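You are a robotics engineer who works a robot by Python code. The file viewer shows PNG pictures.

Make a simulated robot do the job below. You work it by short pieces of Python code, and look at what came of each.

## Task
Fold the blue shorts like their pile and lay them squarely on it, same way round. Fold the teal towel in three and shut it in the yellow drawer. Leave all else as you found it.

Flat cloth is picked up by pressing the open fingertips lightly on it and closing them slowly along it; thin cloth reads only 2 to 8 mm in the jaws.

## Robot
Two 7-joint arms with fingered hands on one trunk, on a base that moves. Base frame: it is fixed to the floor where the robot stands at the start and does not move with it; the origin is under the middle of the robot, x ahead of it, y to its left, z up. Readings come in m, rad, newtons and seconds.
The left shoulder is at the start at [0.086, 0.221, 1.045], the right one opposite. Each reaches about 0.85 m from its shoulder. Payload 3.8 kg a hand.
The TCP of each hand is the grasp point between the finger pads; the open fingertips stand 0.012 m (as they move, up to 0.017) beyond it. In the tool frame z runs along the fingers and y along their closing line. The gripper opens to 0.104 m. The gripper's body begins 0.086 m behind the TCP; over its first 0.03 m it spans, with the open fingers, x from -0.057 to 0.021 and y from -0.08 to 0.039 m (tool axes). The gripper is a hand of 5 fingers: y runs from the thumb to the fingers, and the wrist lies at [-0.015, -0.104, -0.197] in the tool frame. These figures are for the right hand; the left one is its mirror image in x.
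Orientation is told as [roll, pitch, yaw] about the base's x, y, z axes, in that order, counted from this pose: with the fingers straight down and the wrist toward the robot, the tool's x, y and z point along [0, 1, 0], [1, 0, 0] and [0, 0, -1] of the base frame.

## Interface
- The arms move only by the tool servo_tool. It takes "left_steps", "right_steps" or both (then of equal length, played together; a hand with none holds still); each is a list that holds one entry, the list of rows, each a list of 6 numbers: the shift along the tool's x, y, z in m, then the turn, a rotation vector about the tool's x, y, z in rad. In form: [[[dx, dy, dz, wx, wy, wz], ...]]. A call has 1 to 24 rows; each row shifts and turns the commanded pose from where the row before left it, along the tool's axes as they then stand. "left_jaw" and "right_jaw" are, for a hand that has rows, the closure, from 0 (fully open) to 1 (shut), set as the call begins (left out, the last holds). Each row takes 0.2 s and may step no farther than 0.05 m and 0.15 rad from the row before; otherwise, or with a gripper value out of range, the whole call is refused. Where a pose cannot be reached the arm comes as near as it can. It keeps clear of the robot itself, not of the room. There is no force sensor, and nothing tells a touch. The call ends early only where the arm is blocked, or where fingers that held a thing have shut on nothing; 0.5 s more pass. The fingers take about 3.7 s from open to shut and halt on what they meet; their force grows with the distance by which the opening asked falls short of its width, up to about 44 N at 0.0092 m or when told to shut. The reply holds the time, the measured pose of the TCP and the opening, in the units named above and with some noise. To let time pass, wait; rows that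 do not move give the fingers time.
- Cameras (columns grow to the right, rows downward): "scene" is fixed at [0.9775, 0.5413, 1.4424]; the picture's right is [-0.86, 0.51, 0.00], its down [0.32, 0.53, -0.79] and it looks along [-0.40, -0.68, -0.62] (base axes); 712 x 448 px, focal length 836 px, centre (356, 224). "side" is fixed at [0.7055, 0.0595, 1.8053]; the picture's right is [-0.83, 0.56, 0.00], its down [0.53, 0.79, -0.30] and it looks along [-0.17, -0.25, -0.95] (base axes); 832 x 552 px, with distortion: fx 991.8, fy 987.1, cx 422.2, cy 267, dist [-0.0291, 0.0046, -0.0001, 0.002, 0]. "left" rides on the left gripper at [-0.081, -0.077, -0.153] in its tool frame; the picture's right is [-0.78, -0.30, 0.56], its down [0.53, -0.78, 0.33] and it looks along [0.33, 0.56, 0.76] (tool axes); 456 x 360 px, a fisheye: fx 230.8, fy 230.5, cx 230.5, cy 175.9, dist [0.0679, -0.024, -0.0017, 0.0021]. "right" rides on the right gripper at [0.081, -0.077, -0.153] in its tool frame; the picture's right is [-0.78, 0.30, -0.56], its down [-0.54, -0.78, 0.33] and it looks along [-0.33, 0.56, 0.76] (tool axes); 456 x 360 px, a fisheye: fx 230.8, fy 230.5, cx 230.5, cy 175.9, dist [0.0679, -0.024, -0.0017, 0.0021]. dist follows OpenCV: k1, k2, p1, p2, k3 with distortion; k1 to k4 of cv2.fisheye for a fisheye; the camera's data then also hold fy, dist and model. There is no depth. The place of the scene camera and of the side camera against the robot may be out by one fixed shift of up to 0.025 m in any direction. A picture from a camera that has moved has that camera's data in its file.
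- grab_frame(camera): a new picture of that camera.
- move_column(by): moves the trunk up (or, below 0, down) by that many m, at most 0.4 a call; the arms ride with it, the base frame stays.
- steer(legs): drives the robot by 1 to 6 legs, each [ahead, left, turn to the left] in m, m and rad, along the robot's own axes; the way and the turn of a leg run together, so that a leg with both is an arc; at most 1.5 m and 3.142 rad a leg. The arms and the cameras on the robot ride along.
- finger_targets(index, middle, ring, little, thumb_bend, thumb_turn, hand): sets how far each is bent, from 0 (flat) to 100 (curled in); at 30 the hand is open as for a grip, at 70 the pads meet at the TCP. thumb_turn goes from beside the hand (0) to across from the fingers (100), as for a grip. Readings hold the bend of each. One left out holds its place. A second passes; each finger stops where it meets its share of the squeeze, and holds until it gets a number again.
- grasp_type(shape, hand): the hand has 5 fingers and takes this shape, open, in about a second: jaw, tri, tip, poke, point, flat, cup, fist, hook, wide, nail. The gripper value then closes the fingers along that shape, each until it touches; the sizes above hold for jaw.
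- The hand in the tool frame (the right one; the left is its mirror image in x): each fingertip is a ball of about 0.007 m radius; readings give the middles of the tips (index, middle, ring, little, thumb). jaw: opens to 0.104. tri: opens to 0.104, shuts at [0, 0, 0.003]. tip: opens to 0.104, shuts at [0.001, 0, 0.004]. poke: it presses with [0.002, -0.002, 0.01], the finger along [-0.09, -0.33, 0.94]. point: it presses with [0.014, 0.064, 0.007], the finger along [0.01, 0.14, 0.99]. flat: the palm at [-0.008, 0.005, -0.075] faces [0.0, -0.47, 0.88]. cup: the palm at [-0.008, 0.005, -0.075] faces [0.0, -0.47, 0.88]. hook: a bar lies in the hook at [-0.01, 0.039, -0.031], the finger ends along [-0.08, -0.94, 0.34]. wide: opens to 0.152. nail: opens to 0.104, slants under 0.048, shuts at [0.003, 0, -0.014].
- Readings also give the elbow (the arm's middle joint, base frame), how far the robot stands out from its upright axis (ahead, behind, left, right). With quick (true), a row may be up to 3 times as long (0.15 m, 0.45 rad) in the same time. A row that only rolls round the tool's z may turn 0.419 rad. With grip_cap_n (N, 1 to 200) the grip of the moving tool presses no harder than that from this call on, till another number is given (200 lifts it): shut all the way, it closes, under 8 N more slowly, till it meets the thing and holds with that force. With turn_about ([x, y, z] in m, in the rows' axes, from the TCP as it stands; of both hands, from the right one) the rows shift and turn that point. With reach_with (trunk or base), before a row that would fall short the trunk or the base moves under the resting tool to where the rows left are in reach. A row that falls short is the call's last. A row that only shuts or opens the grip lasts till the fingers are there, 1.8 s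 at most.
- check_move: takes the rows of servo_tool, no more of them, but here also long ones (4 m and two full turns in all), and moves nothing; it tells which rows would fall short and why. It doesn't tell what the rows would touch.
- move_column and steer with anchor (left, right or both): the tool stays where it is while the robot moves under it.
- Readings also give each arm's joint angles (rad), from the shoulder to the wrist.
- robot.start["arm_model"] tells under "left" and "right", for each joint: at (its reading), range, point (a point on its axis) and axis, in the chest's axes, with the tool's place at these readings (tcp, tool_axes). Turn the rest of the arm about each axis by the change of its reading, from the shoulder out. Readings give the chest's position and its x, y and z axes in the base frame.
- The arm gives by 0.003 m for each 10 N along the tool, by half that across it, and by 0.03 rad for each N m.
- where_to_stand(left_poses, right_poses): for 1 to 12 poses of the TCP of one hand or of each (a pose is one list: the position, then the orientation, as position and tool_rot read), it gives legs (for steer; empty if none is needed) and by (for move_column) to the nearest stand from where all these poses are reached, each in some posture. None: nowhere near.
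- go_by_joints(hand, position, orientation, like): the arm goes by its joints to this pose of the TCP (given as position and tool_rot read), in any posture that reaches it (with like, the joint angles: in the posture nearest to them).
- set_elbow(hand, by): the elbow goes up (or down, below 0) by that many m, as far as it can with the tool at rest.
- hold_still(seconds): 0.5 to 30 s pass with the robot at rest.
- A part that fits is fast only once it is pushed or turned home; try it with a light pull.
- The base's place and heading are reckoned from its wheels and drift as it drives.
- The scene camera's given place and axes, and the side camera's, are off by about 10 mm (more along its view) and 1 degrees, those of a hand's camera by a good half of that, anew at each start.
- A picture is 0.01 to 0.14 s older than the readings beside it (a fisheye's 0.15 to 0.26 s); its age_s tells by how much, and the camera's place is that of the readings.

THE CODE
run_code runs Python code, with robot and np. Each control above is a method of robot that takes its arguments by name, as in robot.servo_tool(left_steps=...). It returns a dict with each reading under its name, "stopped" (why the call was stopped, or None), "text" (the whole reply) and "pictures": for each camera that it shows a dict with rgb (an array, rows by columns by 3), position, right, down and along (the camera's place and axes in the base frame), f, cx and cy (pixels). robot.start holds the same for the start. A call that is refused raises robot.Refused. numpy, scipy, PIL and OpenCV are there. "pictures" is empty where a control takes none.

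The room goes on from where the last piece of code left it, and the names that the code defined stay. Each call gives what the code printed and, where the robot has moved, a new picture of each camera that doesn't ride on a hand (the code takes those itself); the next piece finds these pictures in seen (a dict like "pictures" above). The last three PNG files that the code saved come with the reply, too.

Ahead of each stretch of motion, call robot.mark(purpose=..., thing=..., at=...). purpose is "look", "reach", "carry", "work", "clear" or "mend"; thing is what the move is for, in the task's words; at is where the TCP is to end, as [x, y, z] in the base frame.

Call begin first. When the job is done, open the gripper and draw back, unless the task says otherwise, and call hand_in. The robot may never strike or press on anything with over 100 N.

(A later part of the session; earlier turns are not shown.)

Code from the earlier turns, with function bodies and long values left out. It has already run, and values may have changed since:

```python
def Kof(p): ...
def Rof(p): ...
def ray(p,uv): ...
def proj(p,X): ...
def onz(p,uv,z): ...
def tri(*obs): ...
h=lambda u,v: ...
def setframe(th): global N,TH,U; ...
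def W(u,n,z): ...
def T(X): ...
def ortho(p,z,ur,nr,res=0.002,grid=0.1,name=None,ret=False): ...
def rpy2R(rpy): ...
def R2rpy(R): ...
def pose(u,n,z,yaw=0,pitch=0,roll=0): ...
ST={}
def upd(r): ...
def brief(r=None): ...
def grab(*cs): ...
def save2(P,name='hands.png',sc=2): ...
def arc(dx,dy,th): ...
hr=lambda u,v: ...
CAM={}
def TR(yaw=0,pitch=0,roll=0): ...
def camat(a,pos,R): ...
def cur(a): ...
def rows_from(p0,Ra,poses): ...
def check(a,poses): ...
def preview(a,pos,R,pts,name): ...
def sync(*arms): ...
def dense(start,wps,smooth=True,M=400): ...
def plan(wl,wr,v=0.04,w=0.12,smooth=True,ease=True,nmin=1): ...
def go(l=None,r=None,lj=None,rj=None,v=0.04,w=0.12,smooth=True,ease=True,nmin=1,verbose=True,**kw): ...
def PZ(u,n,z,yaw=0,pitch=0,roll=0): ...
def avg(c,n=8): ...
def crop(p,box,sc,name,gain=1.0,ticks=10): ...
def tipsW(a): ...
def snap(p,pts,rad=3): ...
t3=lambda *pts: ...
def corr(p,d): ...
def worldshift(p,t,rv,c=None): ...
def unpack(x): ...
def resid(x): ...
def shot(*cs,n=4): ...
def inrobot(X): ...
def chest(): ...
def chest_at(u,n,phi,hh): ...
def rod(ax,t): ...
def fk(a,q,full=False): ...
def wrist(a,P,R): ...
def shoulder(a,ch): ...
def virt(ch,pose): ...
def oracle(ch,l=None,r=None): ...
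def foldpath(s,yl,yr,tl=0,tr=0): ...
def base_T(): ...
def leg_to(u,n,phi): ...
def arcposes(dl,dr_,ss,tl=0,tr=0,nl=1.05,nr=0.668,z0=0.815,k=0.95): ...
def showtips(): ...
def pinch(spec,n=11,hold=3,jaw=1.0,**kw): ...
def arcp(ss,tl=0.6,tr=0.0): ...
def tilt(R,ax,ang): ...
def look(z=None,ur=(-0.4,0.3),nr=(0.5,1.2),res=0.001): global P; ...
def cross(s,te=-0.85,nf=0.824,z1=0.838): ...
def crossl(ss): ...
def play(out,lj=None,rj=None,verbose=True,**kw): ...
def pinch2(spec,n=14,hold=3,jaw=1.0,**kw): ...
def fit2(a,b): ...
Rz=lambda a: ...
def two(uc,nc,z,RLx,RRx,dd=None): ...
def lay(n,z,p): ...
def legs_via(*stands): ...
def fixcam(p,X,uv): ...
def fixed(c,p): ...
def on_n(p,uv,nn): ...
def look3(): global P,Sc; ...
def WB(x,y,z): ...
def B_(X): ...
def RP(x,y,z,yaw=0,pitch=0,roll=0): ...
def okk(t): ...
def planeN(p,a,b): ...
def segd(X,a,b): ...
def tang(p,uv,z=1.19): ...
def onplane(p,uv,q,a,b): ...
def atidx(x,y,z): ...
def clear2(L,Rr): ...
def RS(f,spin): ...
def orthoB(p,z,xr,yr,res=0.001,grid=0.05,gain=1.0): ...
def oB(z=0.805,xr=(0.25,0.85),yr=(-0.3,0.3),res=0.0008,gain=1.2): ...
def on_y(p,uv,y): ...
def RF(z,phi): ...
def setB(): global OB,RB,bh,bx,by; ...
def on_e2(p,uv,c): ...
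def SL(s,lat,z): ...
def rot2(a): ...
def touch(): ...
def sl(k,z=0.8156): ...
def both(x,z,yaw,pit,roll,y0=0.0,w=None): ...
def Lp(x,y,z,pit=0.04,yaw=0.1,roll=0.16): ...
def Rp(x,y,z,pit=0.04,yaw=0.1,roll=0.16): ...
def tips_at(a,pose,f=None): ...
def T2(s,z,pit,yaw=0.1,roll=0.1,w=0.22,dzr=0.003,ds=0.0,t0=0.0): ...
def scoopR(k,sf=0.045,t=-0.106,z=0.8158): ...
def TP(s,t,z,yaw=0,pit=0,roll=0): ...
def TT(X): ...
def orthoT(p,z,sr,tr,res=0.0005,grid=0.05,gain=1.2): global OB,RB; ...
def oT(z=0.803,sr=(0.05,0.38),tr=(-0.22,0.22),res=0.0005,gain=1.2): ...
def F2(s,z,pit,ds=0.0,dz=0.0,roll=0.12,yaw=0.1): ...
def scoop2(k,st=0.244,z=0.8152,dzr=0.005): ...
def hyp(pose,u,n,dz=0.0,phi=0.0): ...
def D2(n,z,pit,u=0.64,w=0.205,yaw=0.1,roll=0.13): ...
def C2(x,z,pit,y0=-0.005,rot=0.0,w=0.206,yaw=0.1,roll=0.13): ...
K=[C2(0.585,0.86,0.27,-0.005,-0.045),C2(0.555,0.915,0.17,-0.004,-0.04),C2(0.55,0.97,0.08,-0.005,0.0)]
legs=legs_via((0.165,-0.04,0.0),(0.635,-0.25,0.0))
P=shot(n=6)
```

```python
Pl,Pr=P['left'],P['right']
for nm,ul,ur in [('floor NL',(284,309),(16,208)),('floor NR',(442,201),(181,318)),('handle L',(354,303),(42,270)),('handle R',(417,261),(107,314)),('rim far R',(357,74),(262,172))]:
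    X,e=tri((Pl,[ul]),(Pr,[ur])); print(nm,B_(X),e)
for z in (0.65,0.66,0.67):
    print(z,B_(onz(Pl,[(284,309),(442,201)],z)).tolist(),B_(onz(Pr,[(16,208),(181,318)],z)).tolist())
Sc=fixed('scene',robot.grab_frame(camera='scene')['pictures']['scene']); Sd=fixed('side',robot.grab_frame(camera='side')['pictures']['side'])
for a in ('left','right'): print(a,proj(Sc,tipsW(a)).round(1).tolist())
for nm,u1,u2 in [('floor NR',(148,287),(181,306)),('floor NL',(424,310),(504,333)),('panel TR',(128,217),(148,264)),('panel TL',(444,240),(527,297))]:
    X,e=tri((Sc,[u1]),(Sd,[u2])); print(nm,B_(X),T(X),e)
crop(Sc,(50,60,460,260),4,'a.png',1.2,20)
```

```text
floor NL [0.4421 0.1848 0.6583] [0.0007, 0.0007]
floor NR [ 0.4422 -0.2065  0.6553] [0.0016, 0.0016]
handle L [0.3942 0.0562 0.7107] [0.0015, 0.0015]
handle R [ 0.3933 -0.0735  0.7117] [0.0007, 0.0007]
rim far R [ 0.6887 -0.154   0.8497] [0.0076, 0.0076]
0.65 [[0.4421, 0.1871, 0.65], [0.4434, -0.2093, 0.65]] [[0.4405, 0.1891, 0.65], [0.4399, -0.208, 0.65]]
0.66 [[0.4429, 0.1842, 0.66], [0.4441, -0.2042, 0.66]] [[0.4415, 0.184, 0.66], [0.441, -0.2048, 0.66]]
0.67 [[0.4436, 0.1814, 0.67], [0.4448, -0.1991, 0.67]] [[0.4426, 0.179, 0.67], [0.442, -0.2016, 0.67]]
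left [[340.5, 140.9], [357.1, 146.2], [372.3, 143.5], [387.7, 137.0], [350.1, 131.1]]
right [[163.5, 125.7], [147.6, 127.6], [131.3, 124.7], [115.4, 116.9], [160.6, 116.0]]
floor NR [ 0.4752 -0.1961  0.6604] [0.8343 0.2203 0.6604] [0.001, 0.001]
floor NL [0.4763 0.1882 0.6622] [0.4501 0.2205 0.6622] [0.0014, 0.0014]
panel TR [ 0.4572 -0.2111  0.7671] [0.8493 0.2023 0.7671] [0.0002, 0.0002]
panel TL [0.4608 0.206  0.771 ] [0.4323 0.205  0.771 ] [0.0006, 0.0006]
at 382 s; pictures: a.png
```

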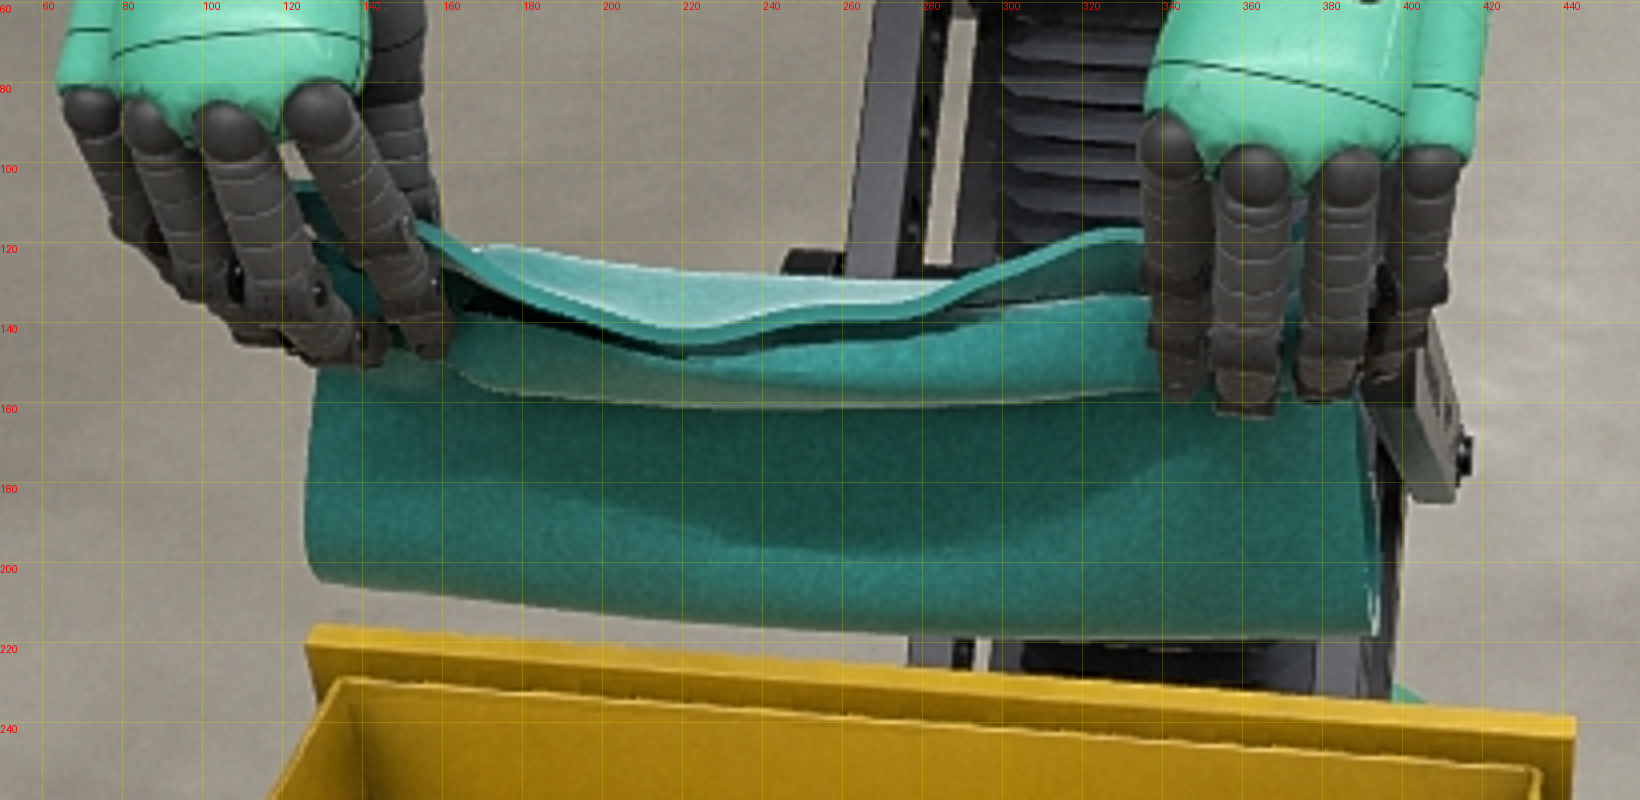

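```python
K=[C2(0.533,0.87,0.06,-0.01),C2(0.535,0.79,0.08,-0.01),C2(0.567,0.752,0.13,-0.01),C2(0.601,0.713,0.21,-0.01),C2(0.62,0.683,0.28,-0.01)]
print(okk(oracle(None,l=[k[0] for k in K],r=[k[1] for k in K])),[clear2(*k)[0] for k in K])
robot.mark(purpose='carry',thing='teal towel',at=[float(v) for v in K[-1][1][0]])
r=go(l=[k[0] for k in K[:4]],r=[k[1] for k in K[:4]],v=0.016,w=0.05)
for a in ('left','right'): print(a,B_(cur(a)[0]),ST[a+'_fingertips'],ST[a+'_bend'])
P=shot(n=5); save2(P)
```

```text
OK [0.1, 0.099, 0.098, 0.095, 0.092]
t 385.9 stopped None base [0.3311, -0.6035, 0.884] baseT [ 0.6393 -0.2553] chest [ 0.6396 -0.237   1.1387]
  left [0.5453 0.345  0.7127] rpy [-0.127   0.209  -0.0978] w 0.0 elbow [0.3123 0.0187 0.9661] q [1.021, 0.457, -1.086, 1.274, 0.773, -1.077, 0.688]
  right [0.7499 0.3465 0.7184] rpy [0.131  0.204  0.1042] w 0.0 elbow [0.9931 0.0496 1.0442] q [1.396, 0.567, -1.672, 1.299, 1.108, -0.829, 0.869]
  err left [ 0.0003 -0.0005 -0.0003] [ 0.0028  0.0014 -0.0006]
  err right [-0.0011  0.0006  0.0004] [ 0.0055 -0.0025  0.0018]
left [0.6005 0.0927 0.7127] [[-0.0061, 0.004, 0.0042], [0.0121, 0.0039, 0.0061], [0.0272, 0.0007, 0.0006], [0.0421, 0.0009, -0.0123], [-0.0001, -0.0155, 0.0035]] [69.0, 70.0, 72.0, 72.0, 66.0, 100.0]
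right [ 0.6016 -0.1119  0.7184] [[0.0064, 0.0032, 0.0045], [-0.0116, 0.0027, 0.0052], [-0.0288, 0.0011, 0.0005], [-0.0421, 0.002, -0.012], [-0.0002, -0.0146, 0.0036]] [70.0, 70.0, 71.0, 72.0, 64.0, 100.0]
at 386 s; pictures: scene, side, hands.png
```

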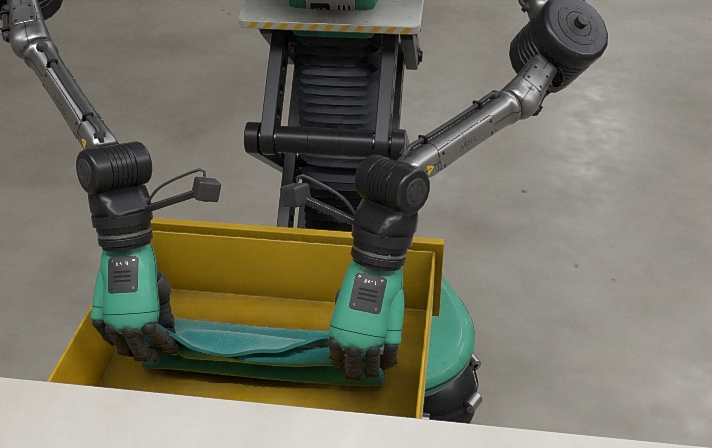

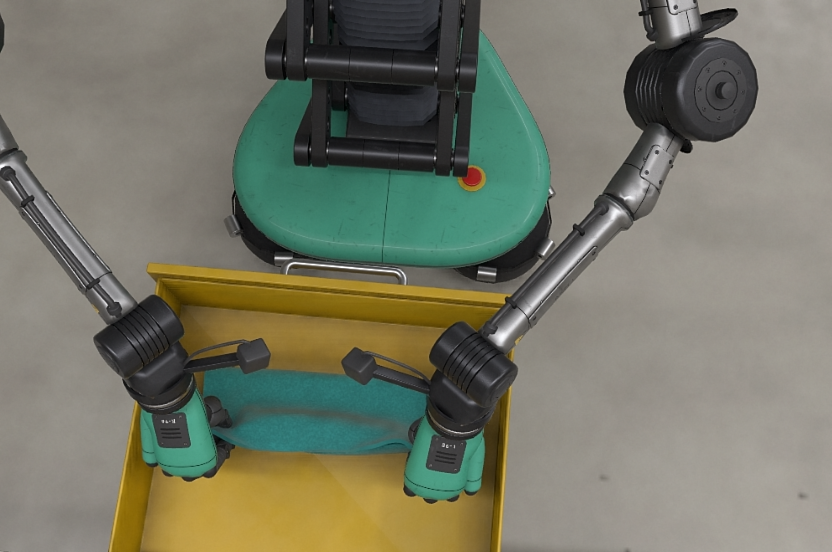

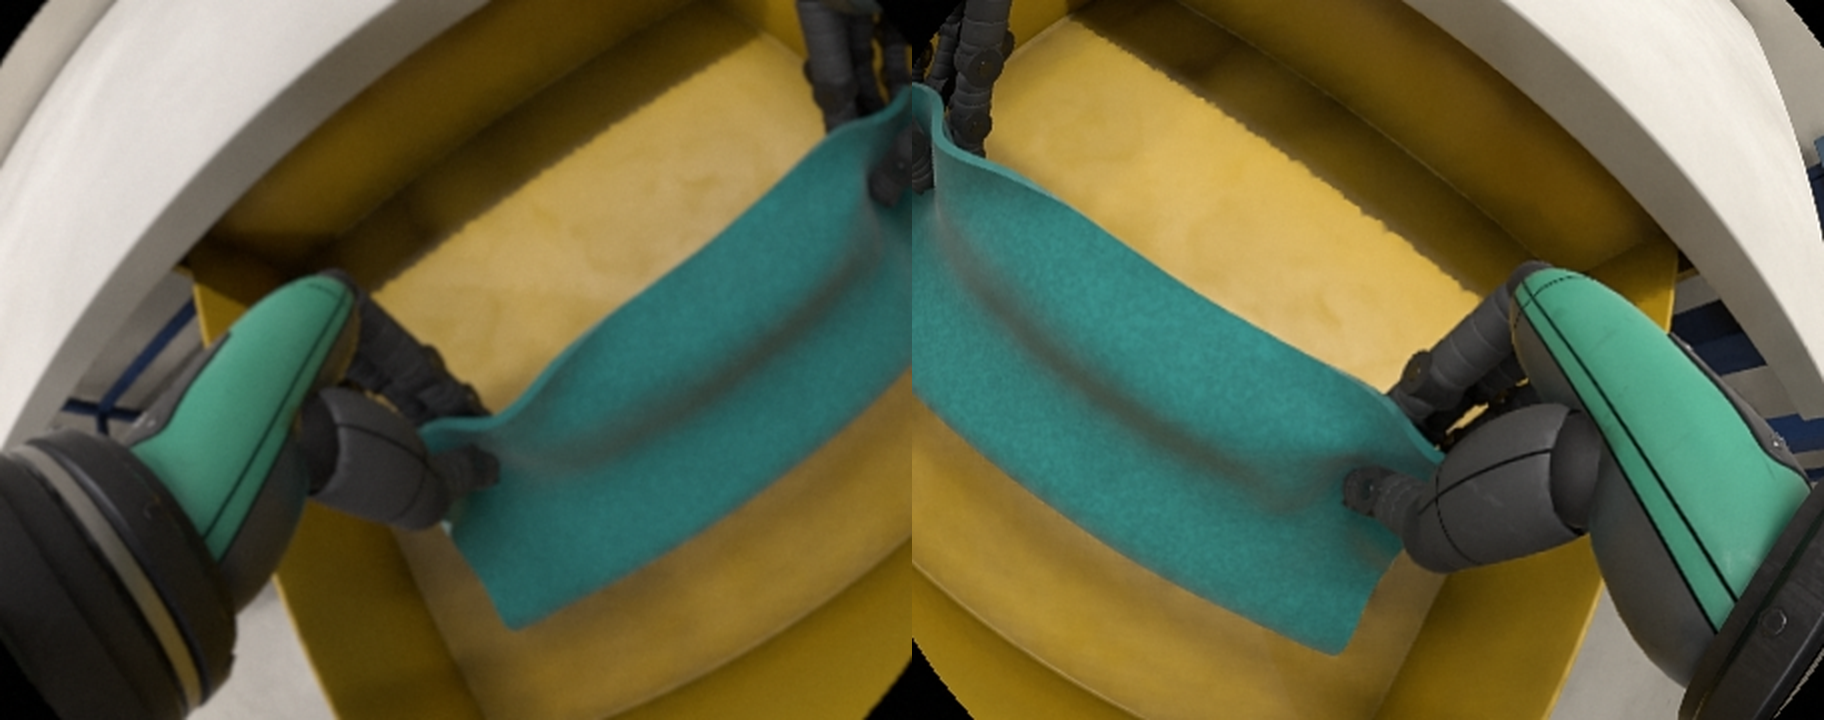

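```python
print(B_(onz(P['left'],[(257,315)],0.668)),B_(onz(P['right'],[(213,327)],0.668)))
K=[C2(0.617,0.697,0.25,-0.01),C2(0.627,0.683,0.28,-0.01)]
f0={a:np.array(ST[a+'_fingertips']) for a in('left','right')}
r=go(l=[k[0] for k in K],r=[k[1] for k in K],v=0.009,w=0.05)
touch()
P=shot(n=5); save2(P); oB(0.668,(0.42,0.82),(-0.24,0.22),0.00055,1.3)
```

```text
[[0.5125 0.1343 0.668 ]] [[ 0.5176 -0.1607  0.668 ]]
t 387.5 stopped None base [0.3311, -0.6035, 0.884] baseT [ 0.6393 -0.2553] chest [ 0.6395 -0.237   1.1387]
  left [0.5453 0.3715 0.6828] rpy [-0.134   0.274  -0.0998] w 0.0 elbow [0.3577 0.0393 0.9701] q [1.079, 0.297, -1.073, 0.927, 0.857, -1.016, 0.511]
  right [0.7496 0.3722 0.6883] rpy [0.134  0.277  0.1042] w 0.0 elbow [0.9452 0.0622 1.0261] q [1.344, 0.394, -1.625, 0.958, 1.276, -0.827, 0.623]
  err left [ 0.0004  0.0001 -0.0002] [ 0.0015 -0.007  -0.0009]
  err right [-0.0013  0.0002  0.0003] [0.0046 0.0015 0.0009]
left dtips [[0.9, -0.7, 0.5], [0.3, 0.1, -0.5], [0.0, 0.0, 0.0], [0.0, 0.0, 0.0], [0.0, 0.0, 0.0]] z [0.6781 0.6748 0.6785 0.6889 0.6837] zerr -0.2
right dtips [[0.0, 0.0, 0.0], [0.0, 0.0, 0.0], [0.0, 0.0, 0.0], [0.0, 0.0, 0.0], [0.0, 0.0, 0.0]] z [0.684  0.6811 0.6838 0.6938 0.6888] zerr 0.3
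at 390 s; pictures: scene, side, hands.png, o.png
```

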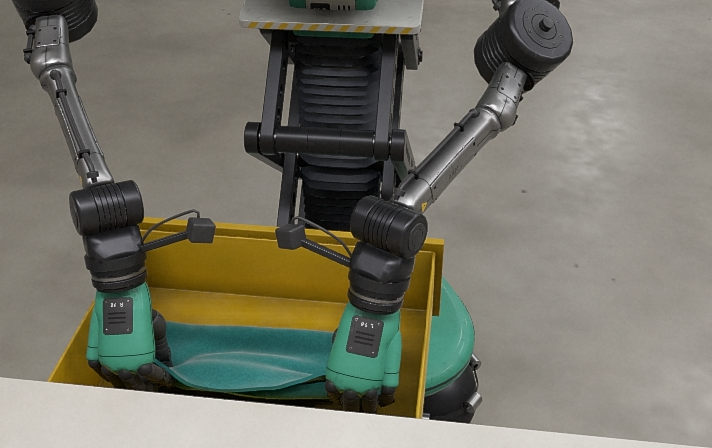

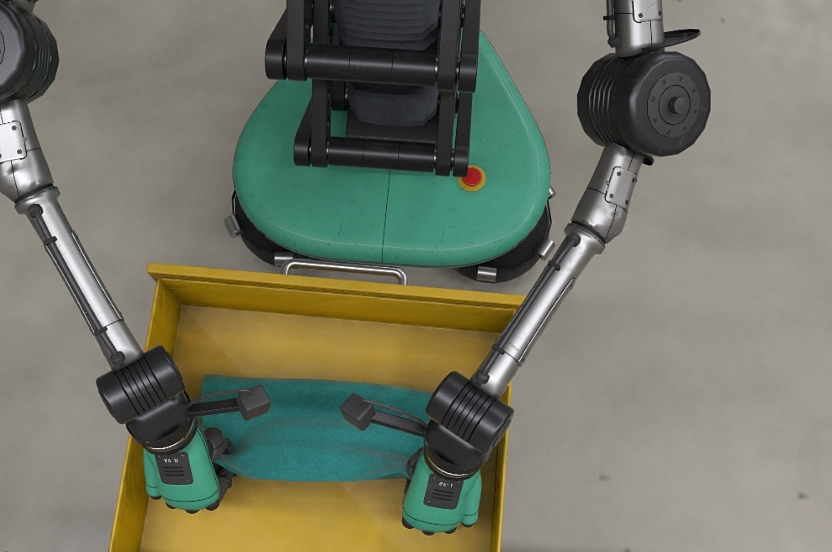

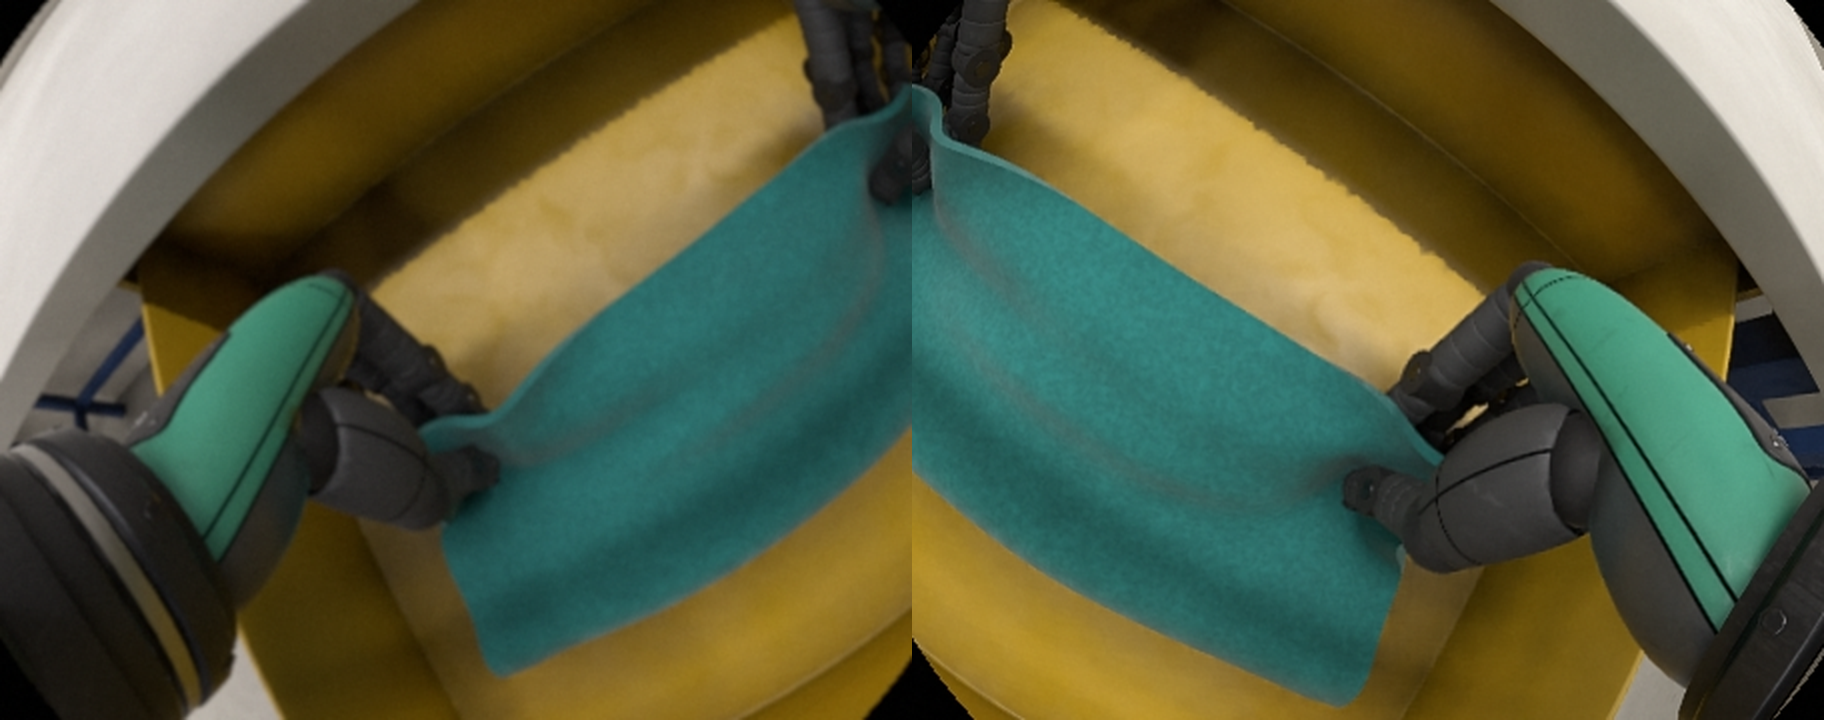

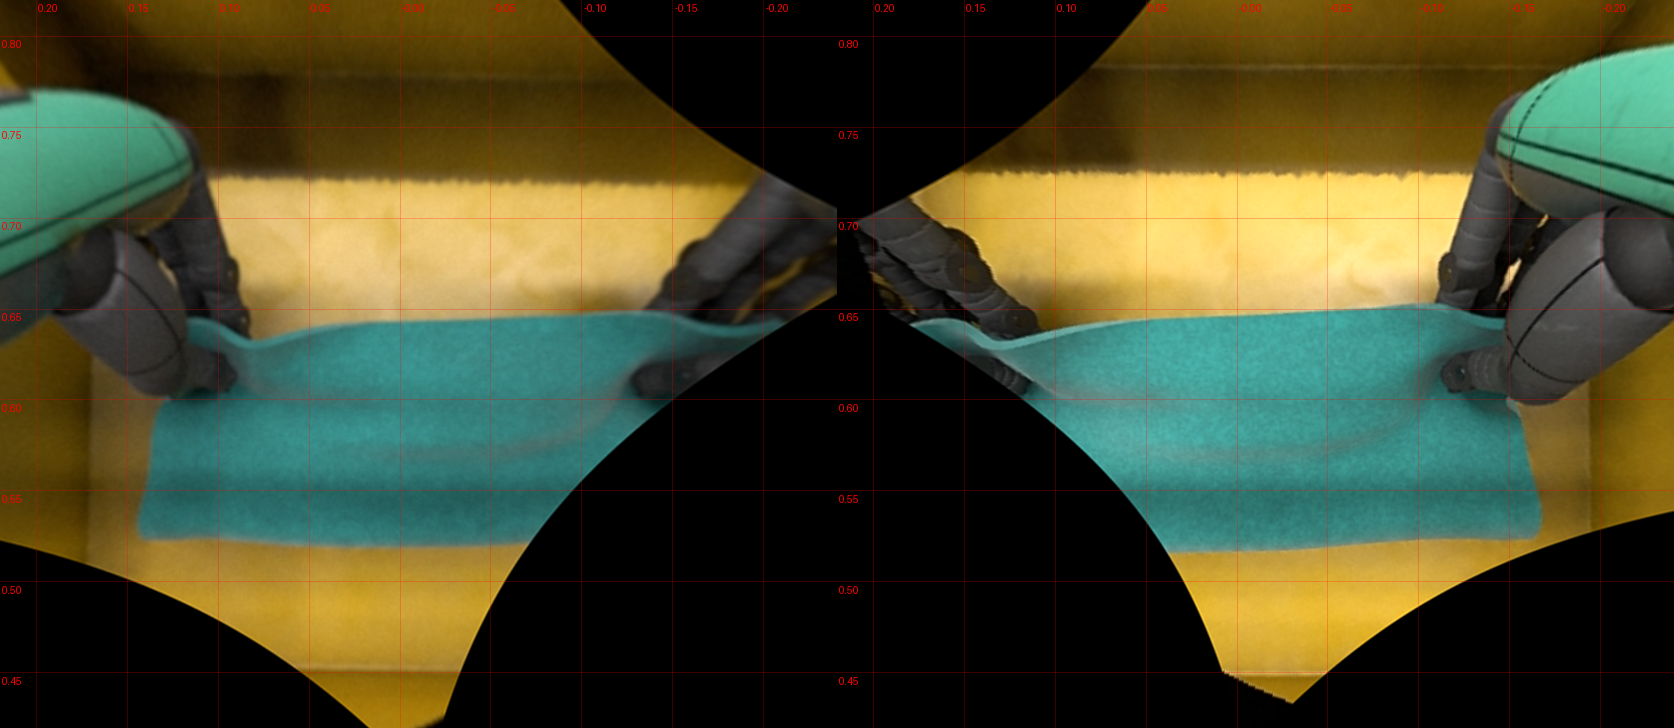

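```python
K=[C2(0.654,0.69,0.12,-0.01)]
print(okk(oracle(None,l=[K[0][0]],r=[K[0][1]])))
robot.mark(purpose='clear',thing='teal towel',at=[float(v) for v in K[-1][1][0]])
out=plan([K[0][0]],[K[0][1]],nmin=12,ease=False)
r=play(out,lj=0.35,rj=0.35)
for a in ('left','right'): print(a,B_(cur(a)[0]),B_(tipsW(a)).tolist())
P=shot(n=5); save2(P); oB(0.668,(0.42,0.82),(-0.24,0.22),0.00055,1.3)
```

```text
OK
t 393.9 stopped None base [0.3311, -0.6035, 0.884] baseT [ 0.6393 -0.2553] chest [ 0.6398 -0.2367  1.1378]
  left [0.544  0.3989 0.6894] rpy [-0.127   0.12   -0.0998] w 0.0675 elbow [0.3516 0.0356 0.967 ] q [1.063, 0.318, -1.073, 0.965, 0.759, -0.887, 0.559]
  right [0.7505 0.3995 0.6952] rpy [0.131  0.117  0.1022] w 0.0672 elbow [0.9531 0.0619 1.0292] q [1.361, 0.421, -1.672, 1.0, 1.148, -0.679, 0.74]
  err left [-0.0008  0.0004 -0.0006] [ 0.0021  0.0021 -0.0024]
  err right [-0.0003  0.0006  0.0002] [ 0.003  -0.0008 -0.0001]
left [0.6544 0.0938 0.6894] [[0.6929, 0.083, 0.6816], [0.695, 0.1004, 0.6794], [0.6978, 0.1156, 0.68], [0.7013, 0.1329, 0.6911], [0.6118, 0.098, 0.691]]
right [ 0.6546 -0.1127  0.6952] [[0.6936, -0.1014, 0.6868], [0.695, -0.1182, 0.6854], [0.6974, -0.1348, 0.6872], [0.7014, -0.1509, 0.6964], [0.612, -0.1167, 0.6975]]
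at 394 s; pictures: scene, side, hands.png, o.png
```

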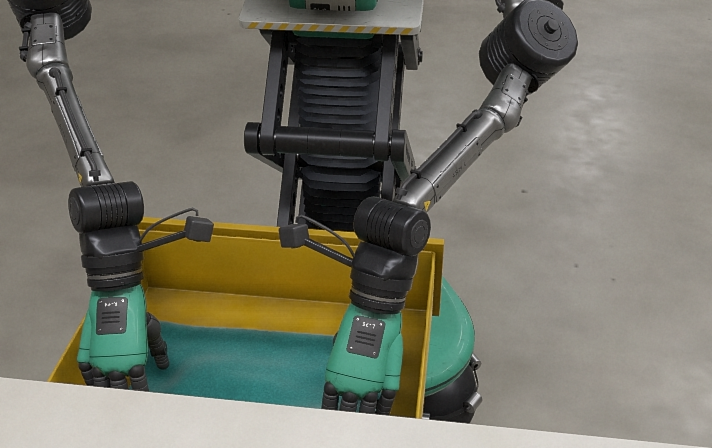

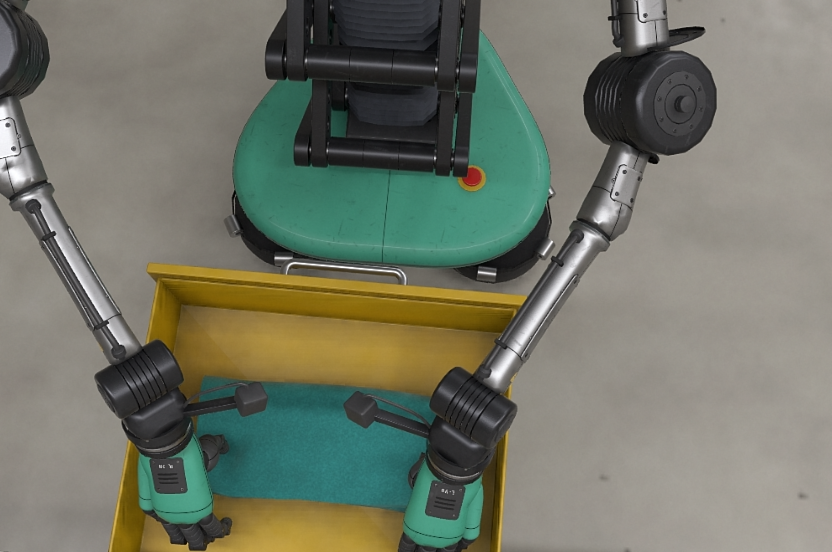

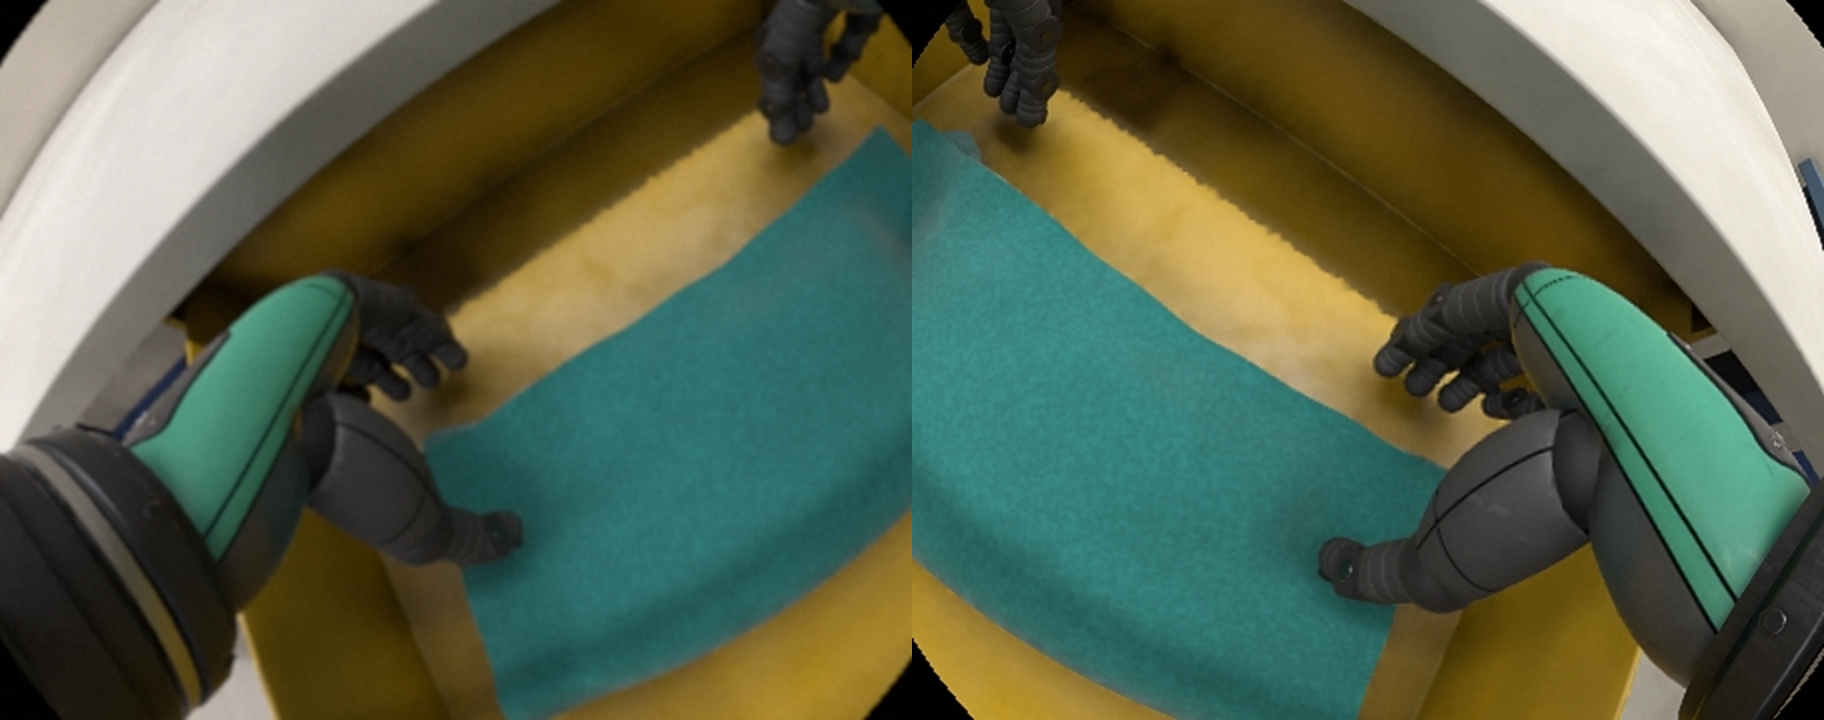

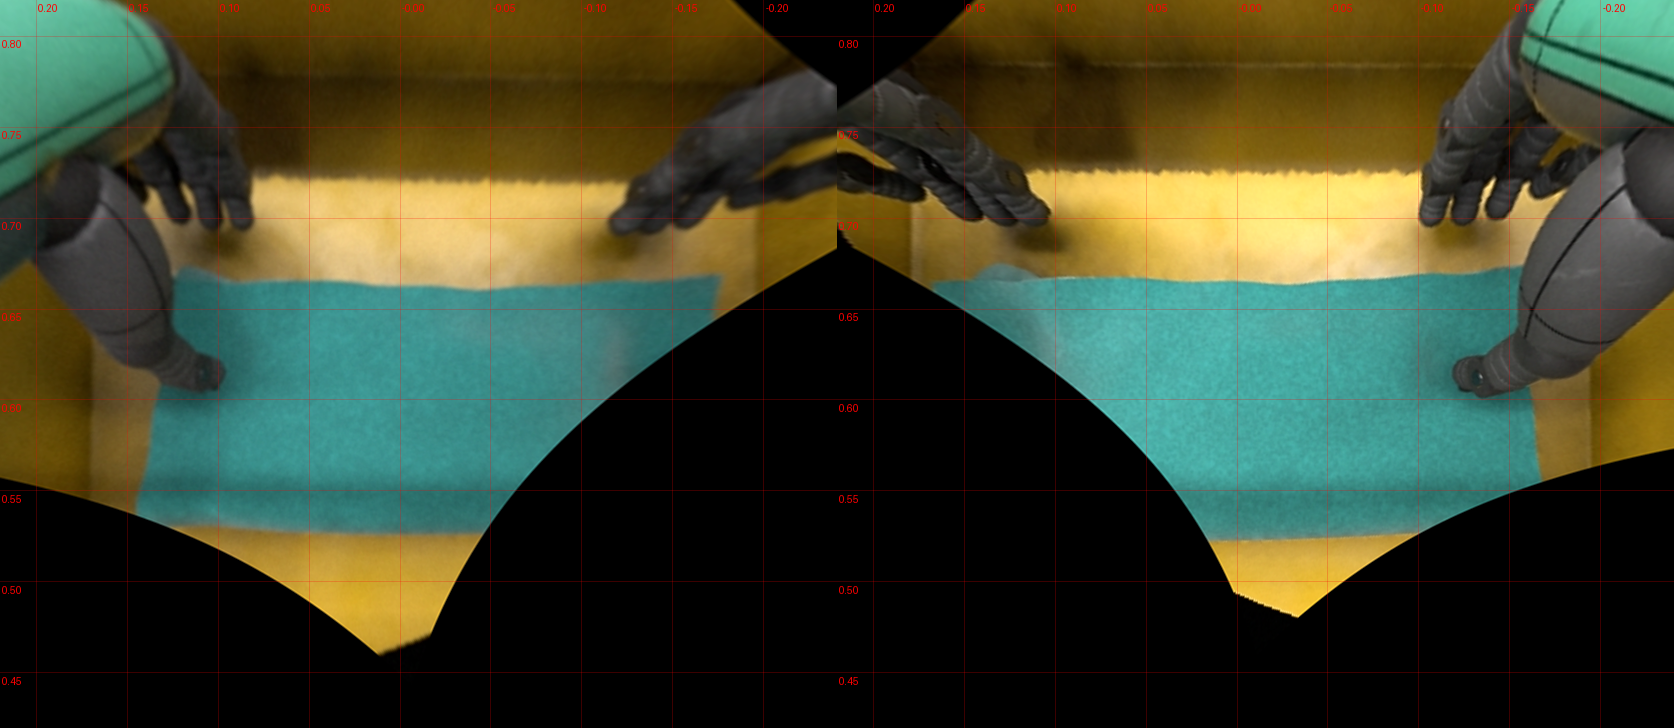

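```python
U1=C2(0.645,0.74,0.08,-0.01); U2=C2(0.56,0.835,0.03,-0.01)
WL=[U1[0],U2[0],RP(0.47,0.20,0.87,-0.1,-0.05,-0.1),RP(0.43,0.27,0.88,-0.1,-0.1,-0.1)]
for yy in (0.0,-0.02):
  WR=[U1[1],U2[1],RP(0.42,-0.05,0.835,0.05,0.0,0.08),RP(0.35,yy,0.81,0.02,-0.05,0.04)]
  dn=[RP(0.342,yy,0.75,0.02,-0.2,0.03),RP(0.35,yy,0.69,0.02,-0.35,0.03),RP(0.40,yy,0.686,0.02,-0.4,0.03),RP(0.55,yy,0.686,0.02,-0.4,0.03),RP(0.69,yy,0.686,0.02,-0.4,0.03),RP(0.705,yy,0.686,0.02,-0.4,0.03),RP(0.72,yy,0.686,0.02,-0.4,0.03)]
  print(yy,oracle(None,l=WL+[WL[-1]]*len(dn),r=WR+dn)[:400])
  print([clear2(a,b) for a,b in zip(WL+[WL[-1]]*2,WR+dn[:2])])
  print([B_(p[0]+p[1]@CAM['right'][0]).tolist() for p in WR[-1:]+dn[:3]])
```

```text
0.0 every row is in reach
[[0.099, 0.187, 0.191, 0.304, 0.206], [0.101, 0.188, 0.192, 0.306, 0.206], [0.139, 0.227, 0.224, 0.336, 0.257], [0.172, 0.254, 0.247, 0.355, 0.29], [0.224, 0.291, 0.27, 0.385, 0.312], [0.285, 0.339, 0.295, 0.427, 0.34]]
[[0.2628, 0.0717, 0.9618], [0.2332, 0.0728, 0.8866], [0.222, 0.0724, 0.809], [0.2662, 0.0723, 0.7985]]
-0.02 every row is in reach
[[0.099, 0.187, 0.191, 0.304, 0.206], [0.101, 0.188, 0.192, 0.306, 0.206], [0.139, 0.227, 0.224, 0.336, 0.257], [0.189, 0.272, 0.265, 0.375, 0.309], [0.237, 0.307, 0.286, 0.402, 0.33], [0.295, 0.353, 0.309, 0.443, 0.356]]
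[[0.2628, 0.0517, 0.9618], [0.2332, 0.0528, 0.8866], [0.222, 0.0524, 0.809], [0.2662, 0.0523, 0.7985]]
at 394 s; pictures: scene, side
```

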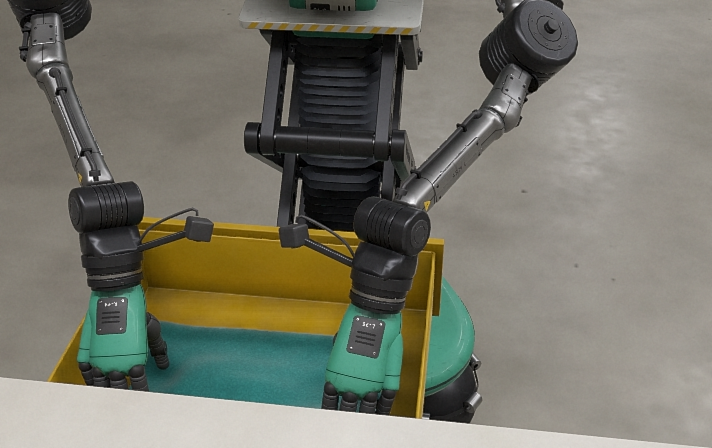

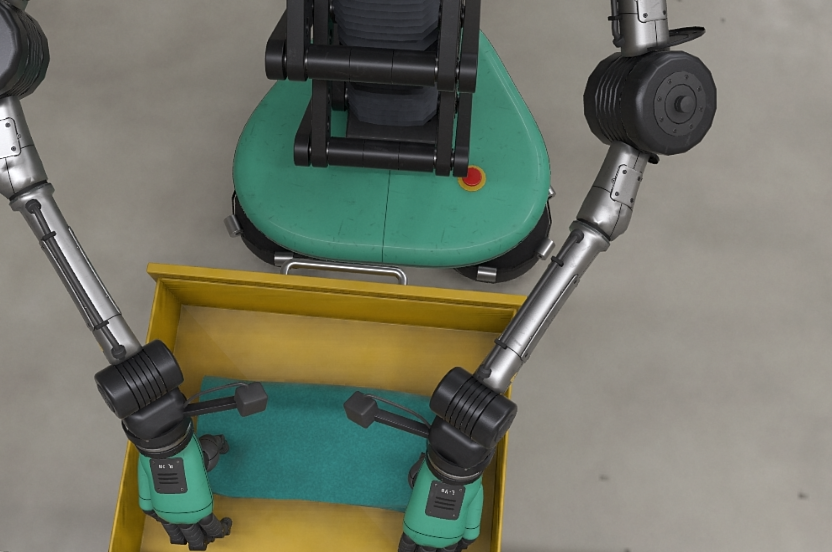

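```python
WL=[U1[0],U2[0]]; WR=[U1[1],U2[1]]
WL+=[RP(0.47,0.20,0.87,-0.1,-0.05,-0.1),RP(0.43,0.27,0.88,-0.1,-0.1,-0.1)]
WR+=[RP(0.43,-0.05,0.835,0.05,0.0,0.08),RP(0.355,-0.005,0.815,0.02,-0.03,0.04)]
out=plan(WL,WR,v=0.028,w=0.1)
n=len(out['left']); zs=[B_(p[0])[2] for p in out['right']]; i0=next(i for i,z in enumerate(zs) if z>0.76)+1
print(n,i0,[B_(p[0]).round(3).tolist() for p in out['right']])
```

```text
16 3 [[0.653, -0.113, 0.709], [0.647, -0.113, 0.736], [0.639, -0.113, 0.762], [0.623, -0.115, 0.789], [0.603, -0.116, 0.814], [0.581, -0.116, 0.833], [0.56, -0.113, 0.84], [0.538, -0.106, 0.84], [0.513, -0.095, 0.839], [0.487, -0.082, 0.838], [0.461, -0.067, 0.837], [0.436, -0.053, 0.835], [0.412, -0.04, 0.833], [0.389, -0.026, 0.827], [0.366, -0.012, 0.819], [0.355, -0.005, 0.815]]
at 394 s; pictures: none, as the robot has not moved
```

```python
robot.mark(purpose='reach',thing='yellow drawer',at=[float(v) for v in RP(0.35,-0.005,0.69)[0]])
r=play(out,rj=1.0)
for a in ('left','right'): print(a,B_(cur(a)[0]),B_(tipsW(a)).tolist())
P=shot(n=5); save2(P)
Sc=fixed('scene',robot.grab_frame(camera='scene')['pictures']['scene']); Sd=fixed('side',robot.grab_frame(camera='side')['pictures']['side'])
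crop(Sd,(110,240,560,552),3,'a.png',1.2,0)
oB(0.711,(0.25,0.8),(-0.25,0.25),0.0006,1.2)
```

```text
t 397.6 stopped None base [0.3311, -0.6035, 0.884] baseT [ 0.6393 -0.2553] chest [ 0.6399 -0.2366  1.1378]
  left [0.3683 0.1732 0.88  ] rpy [-0.1    -0.101  -0.0968] w 0.0675 elbow [ 0.1262 -0.194   1.159 ] q [0.752, 1.719, -0.888, 2.416, 0.848, -0.7, 1.035]
  right [0.6436 0.0996 0.815 ] rpy [ 0.04   -0.033   0.0222] w 0.0 elbow [0.9902 0.0512 1.046 ] q [1.421, 0.557, -1.787, 2.354, 0.45, -1.637, 1.838]
  err left [ 0.     -0.0009  0.    ] [ 0.0007 -0.0007  0.001 ]
  err right [ 0.0001 -0.0001  0.    ] [ 0.0024 -0.0019 -0.    ]
left [0.4291 0.27   0.88  ] [[0.4685, 0.2593, 0.8808], [0.4709, 0.2768, 0.8792], [0.4735, 0.292, 0.8805], [0.4744, 0.3092, 0.8922], [0.3872, 0.2741, 0.8722]]
right [ 0.3549 -0.0051  0.815 ] [[0.3581, 0.0033, 0.8119], [0.3573, -0.0169, 0.8113], [0.3584, -0.0321, 0.8148], [0.3964, -0.0472, 0.8272], [0.3548, -0.0061, 0.8146]]
at 398 s; pictures: scene, side, hands.png, a.png, o.png
```

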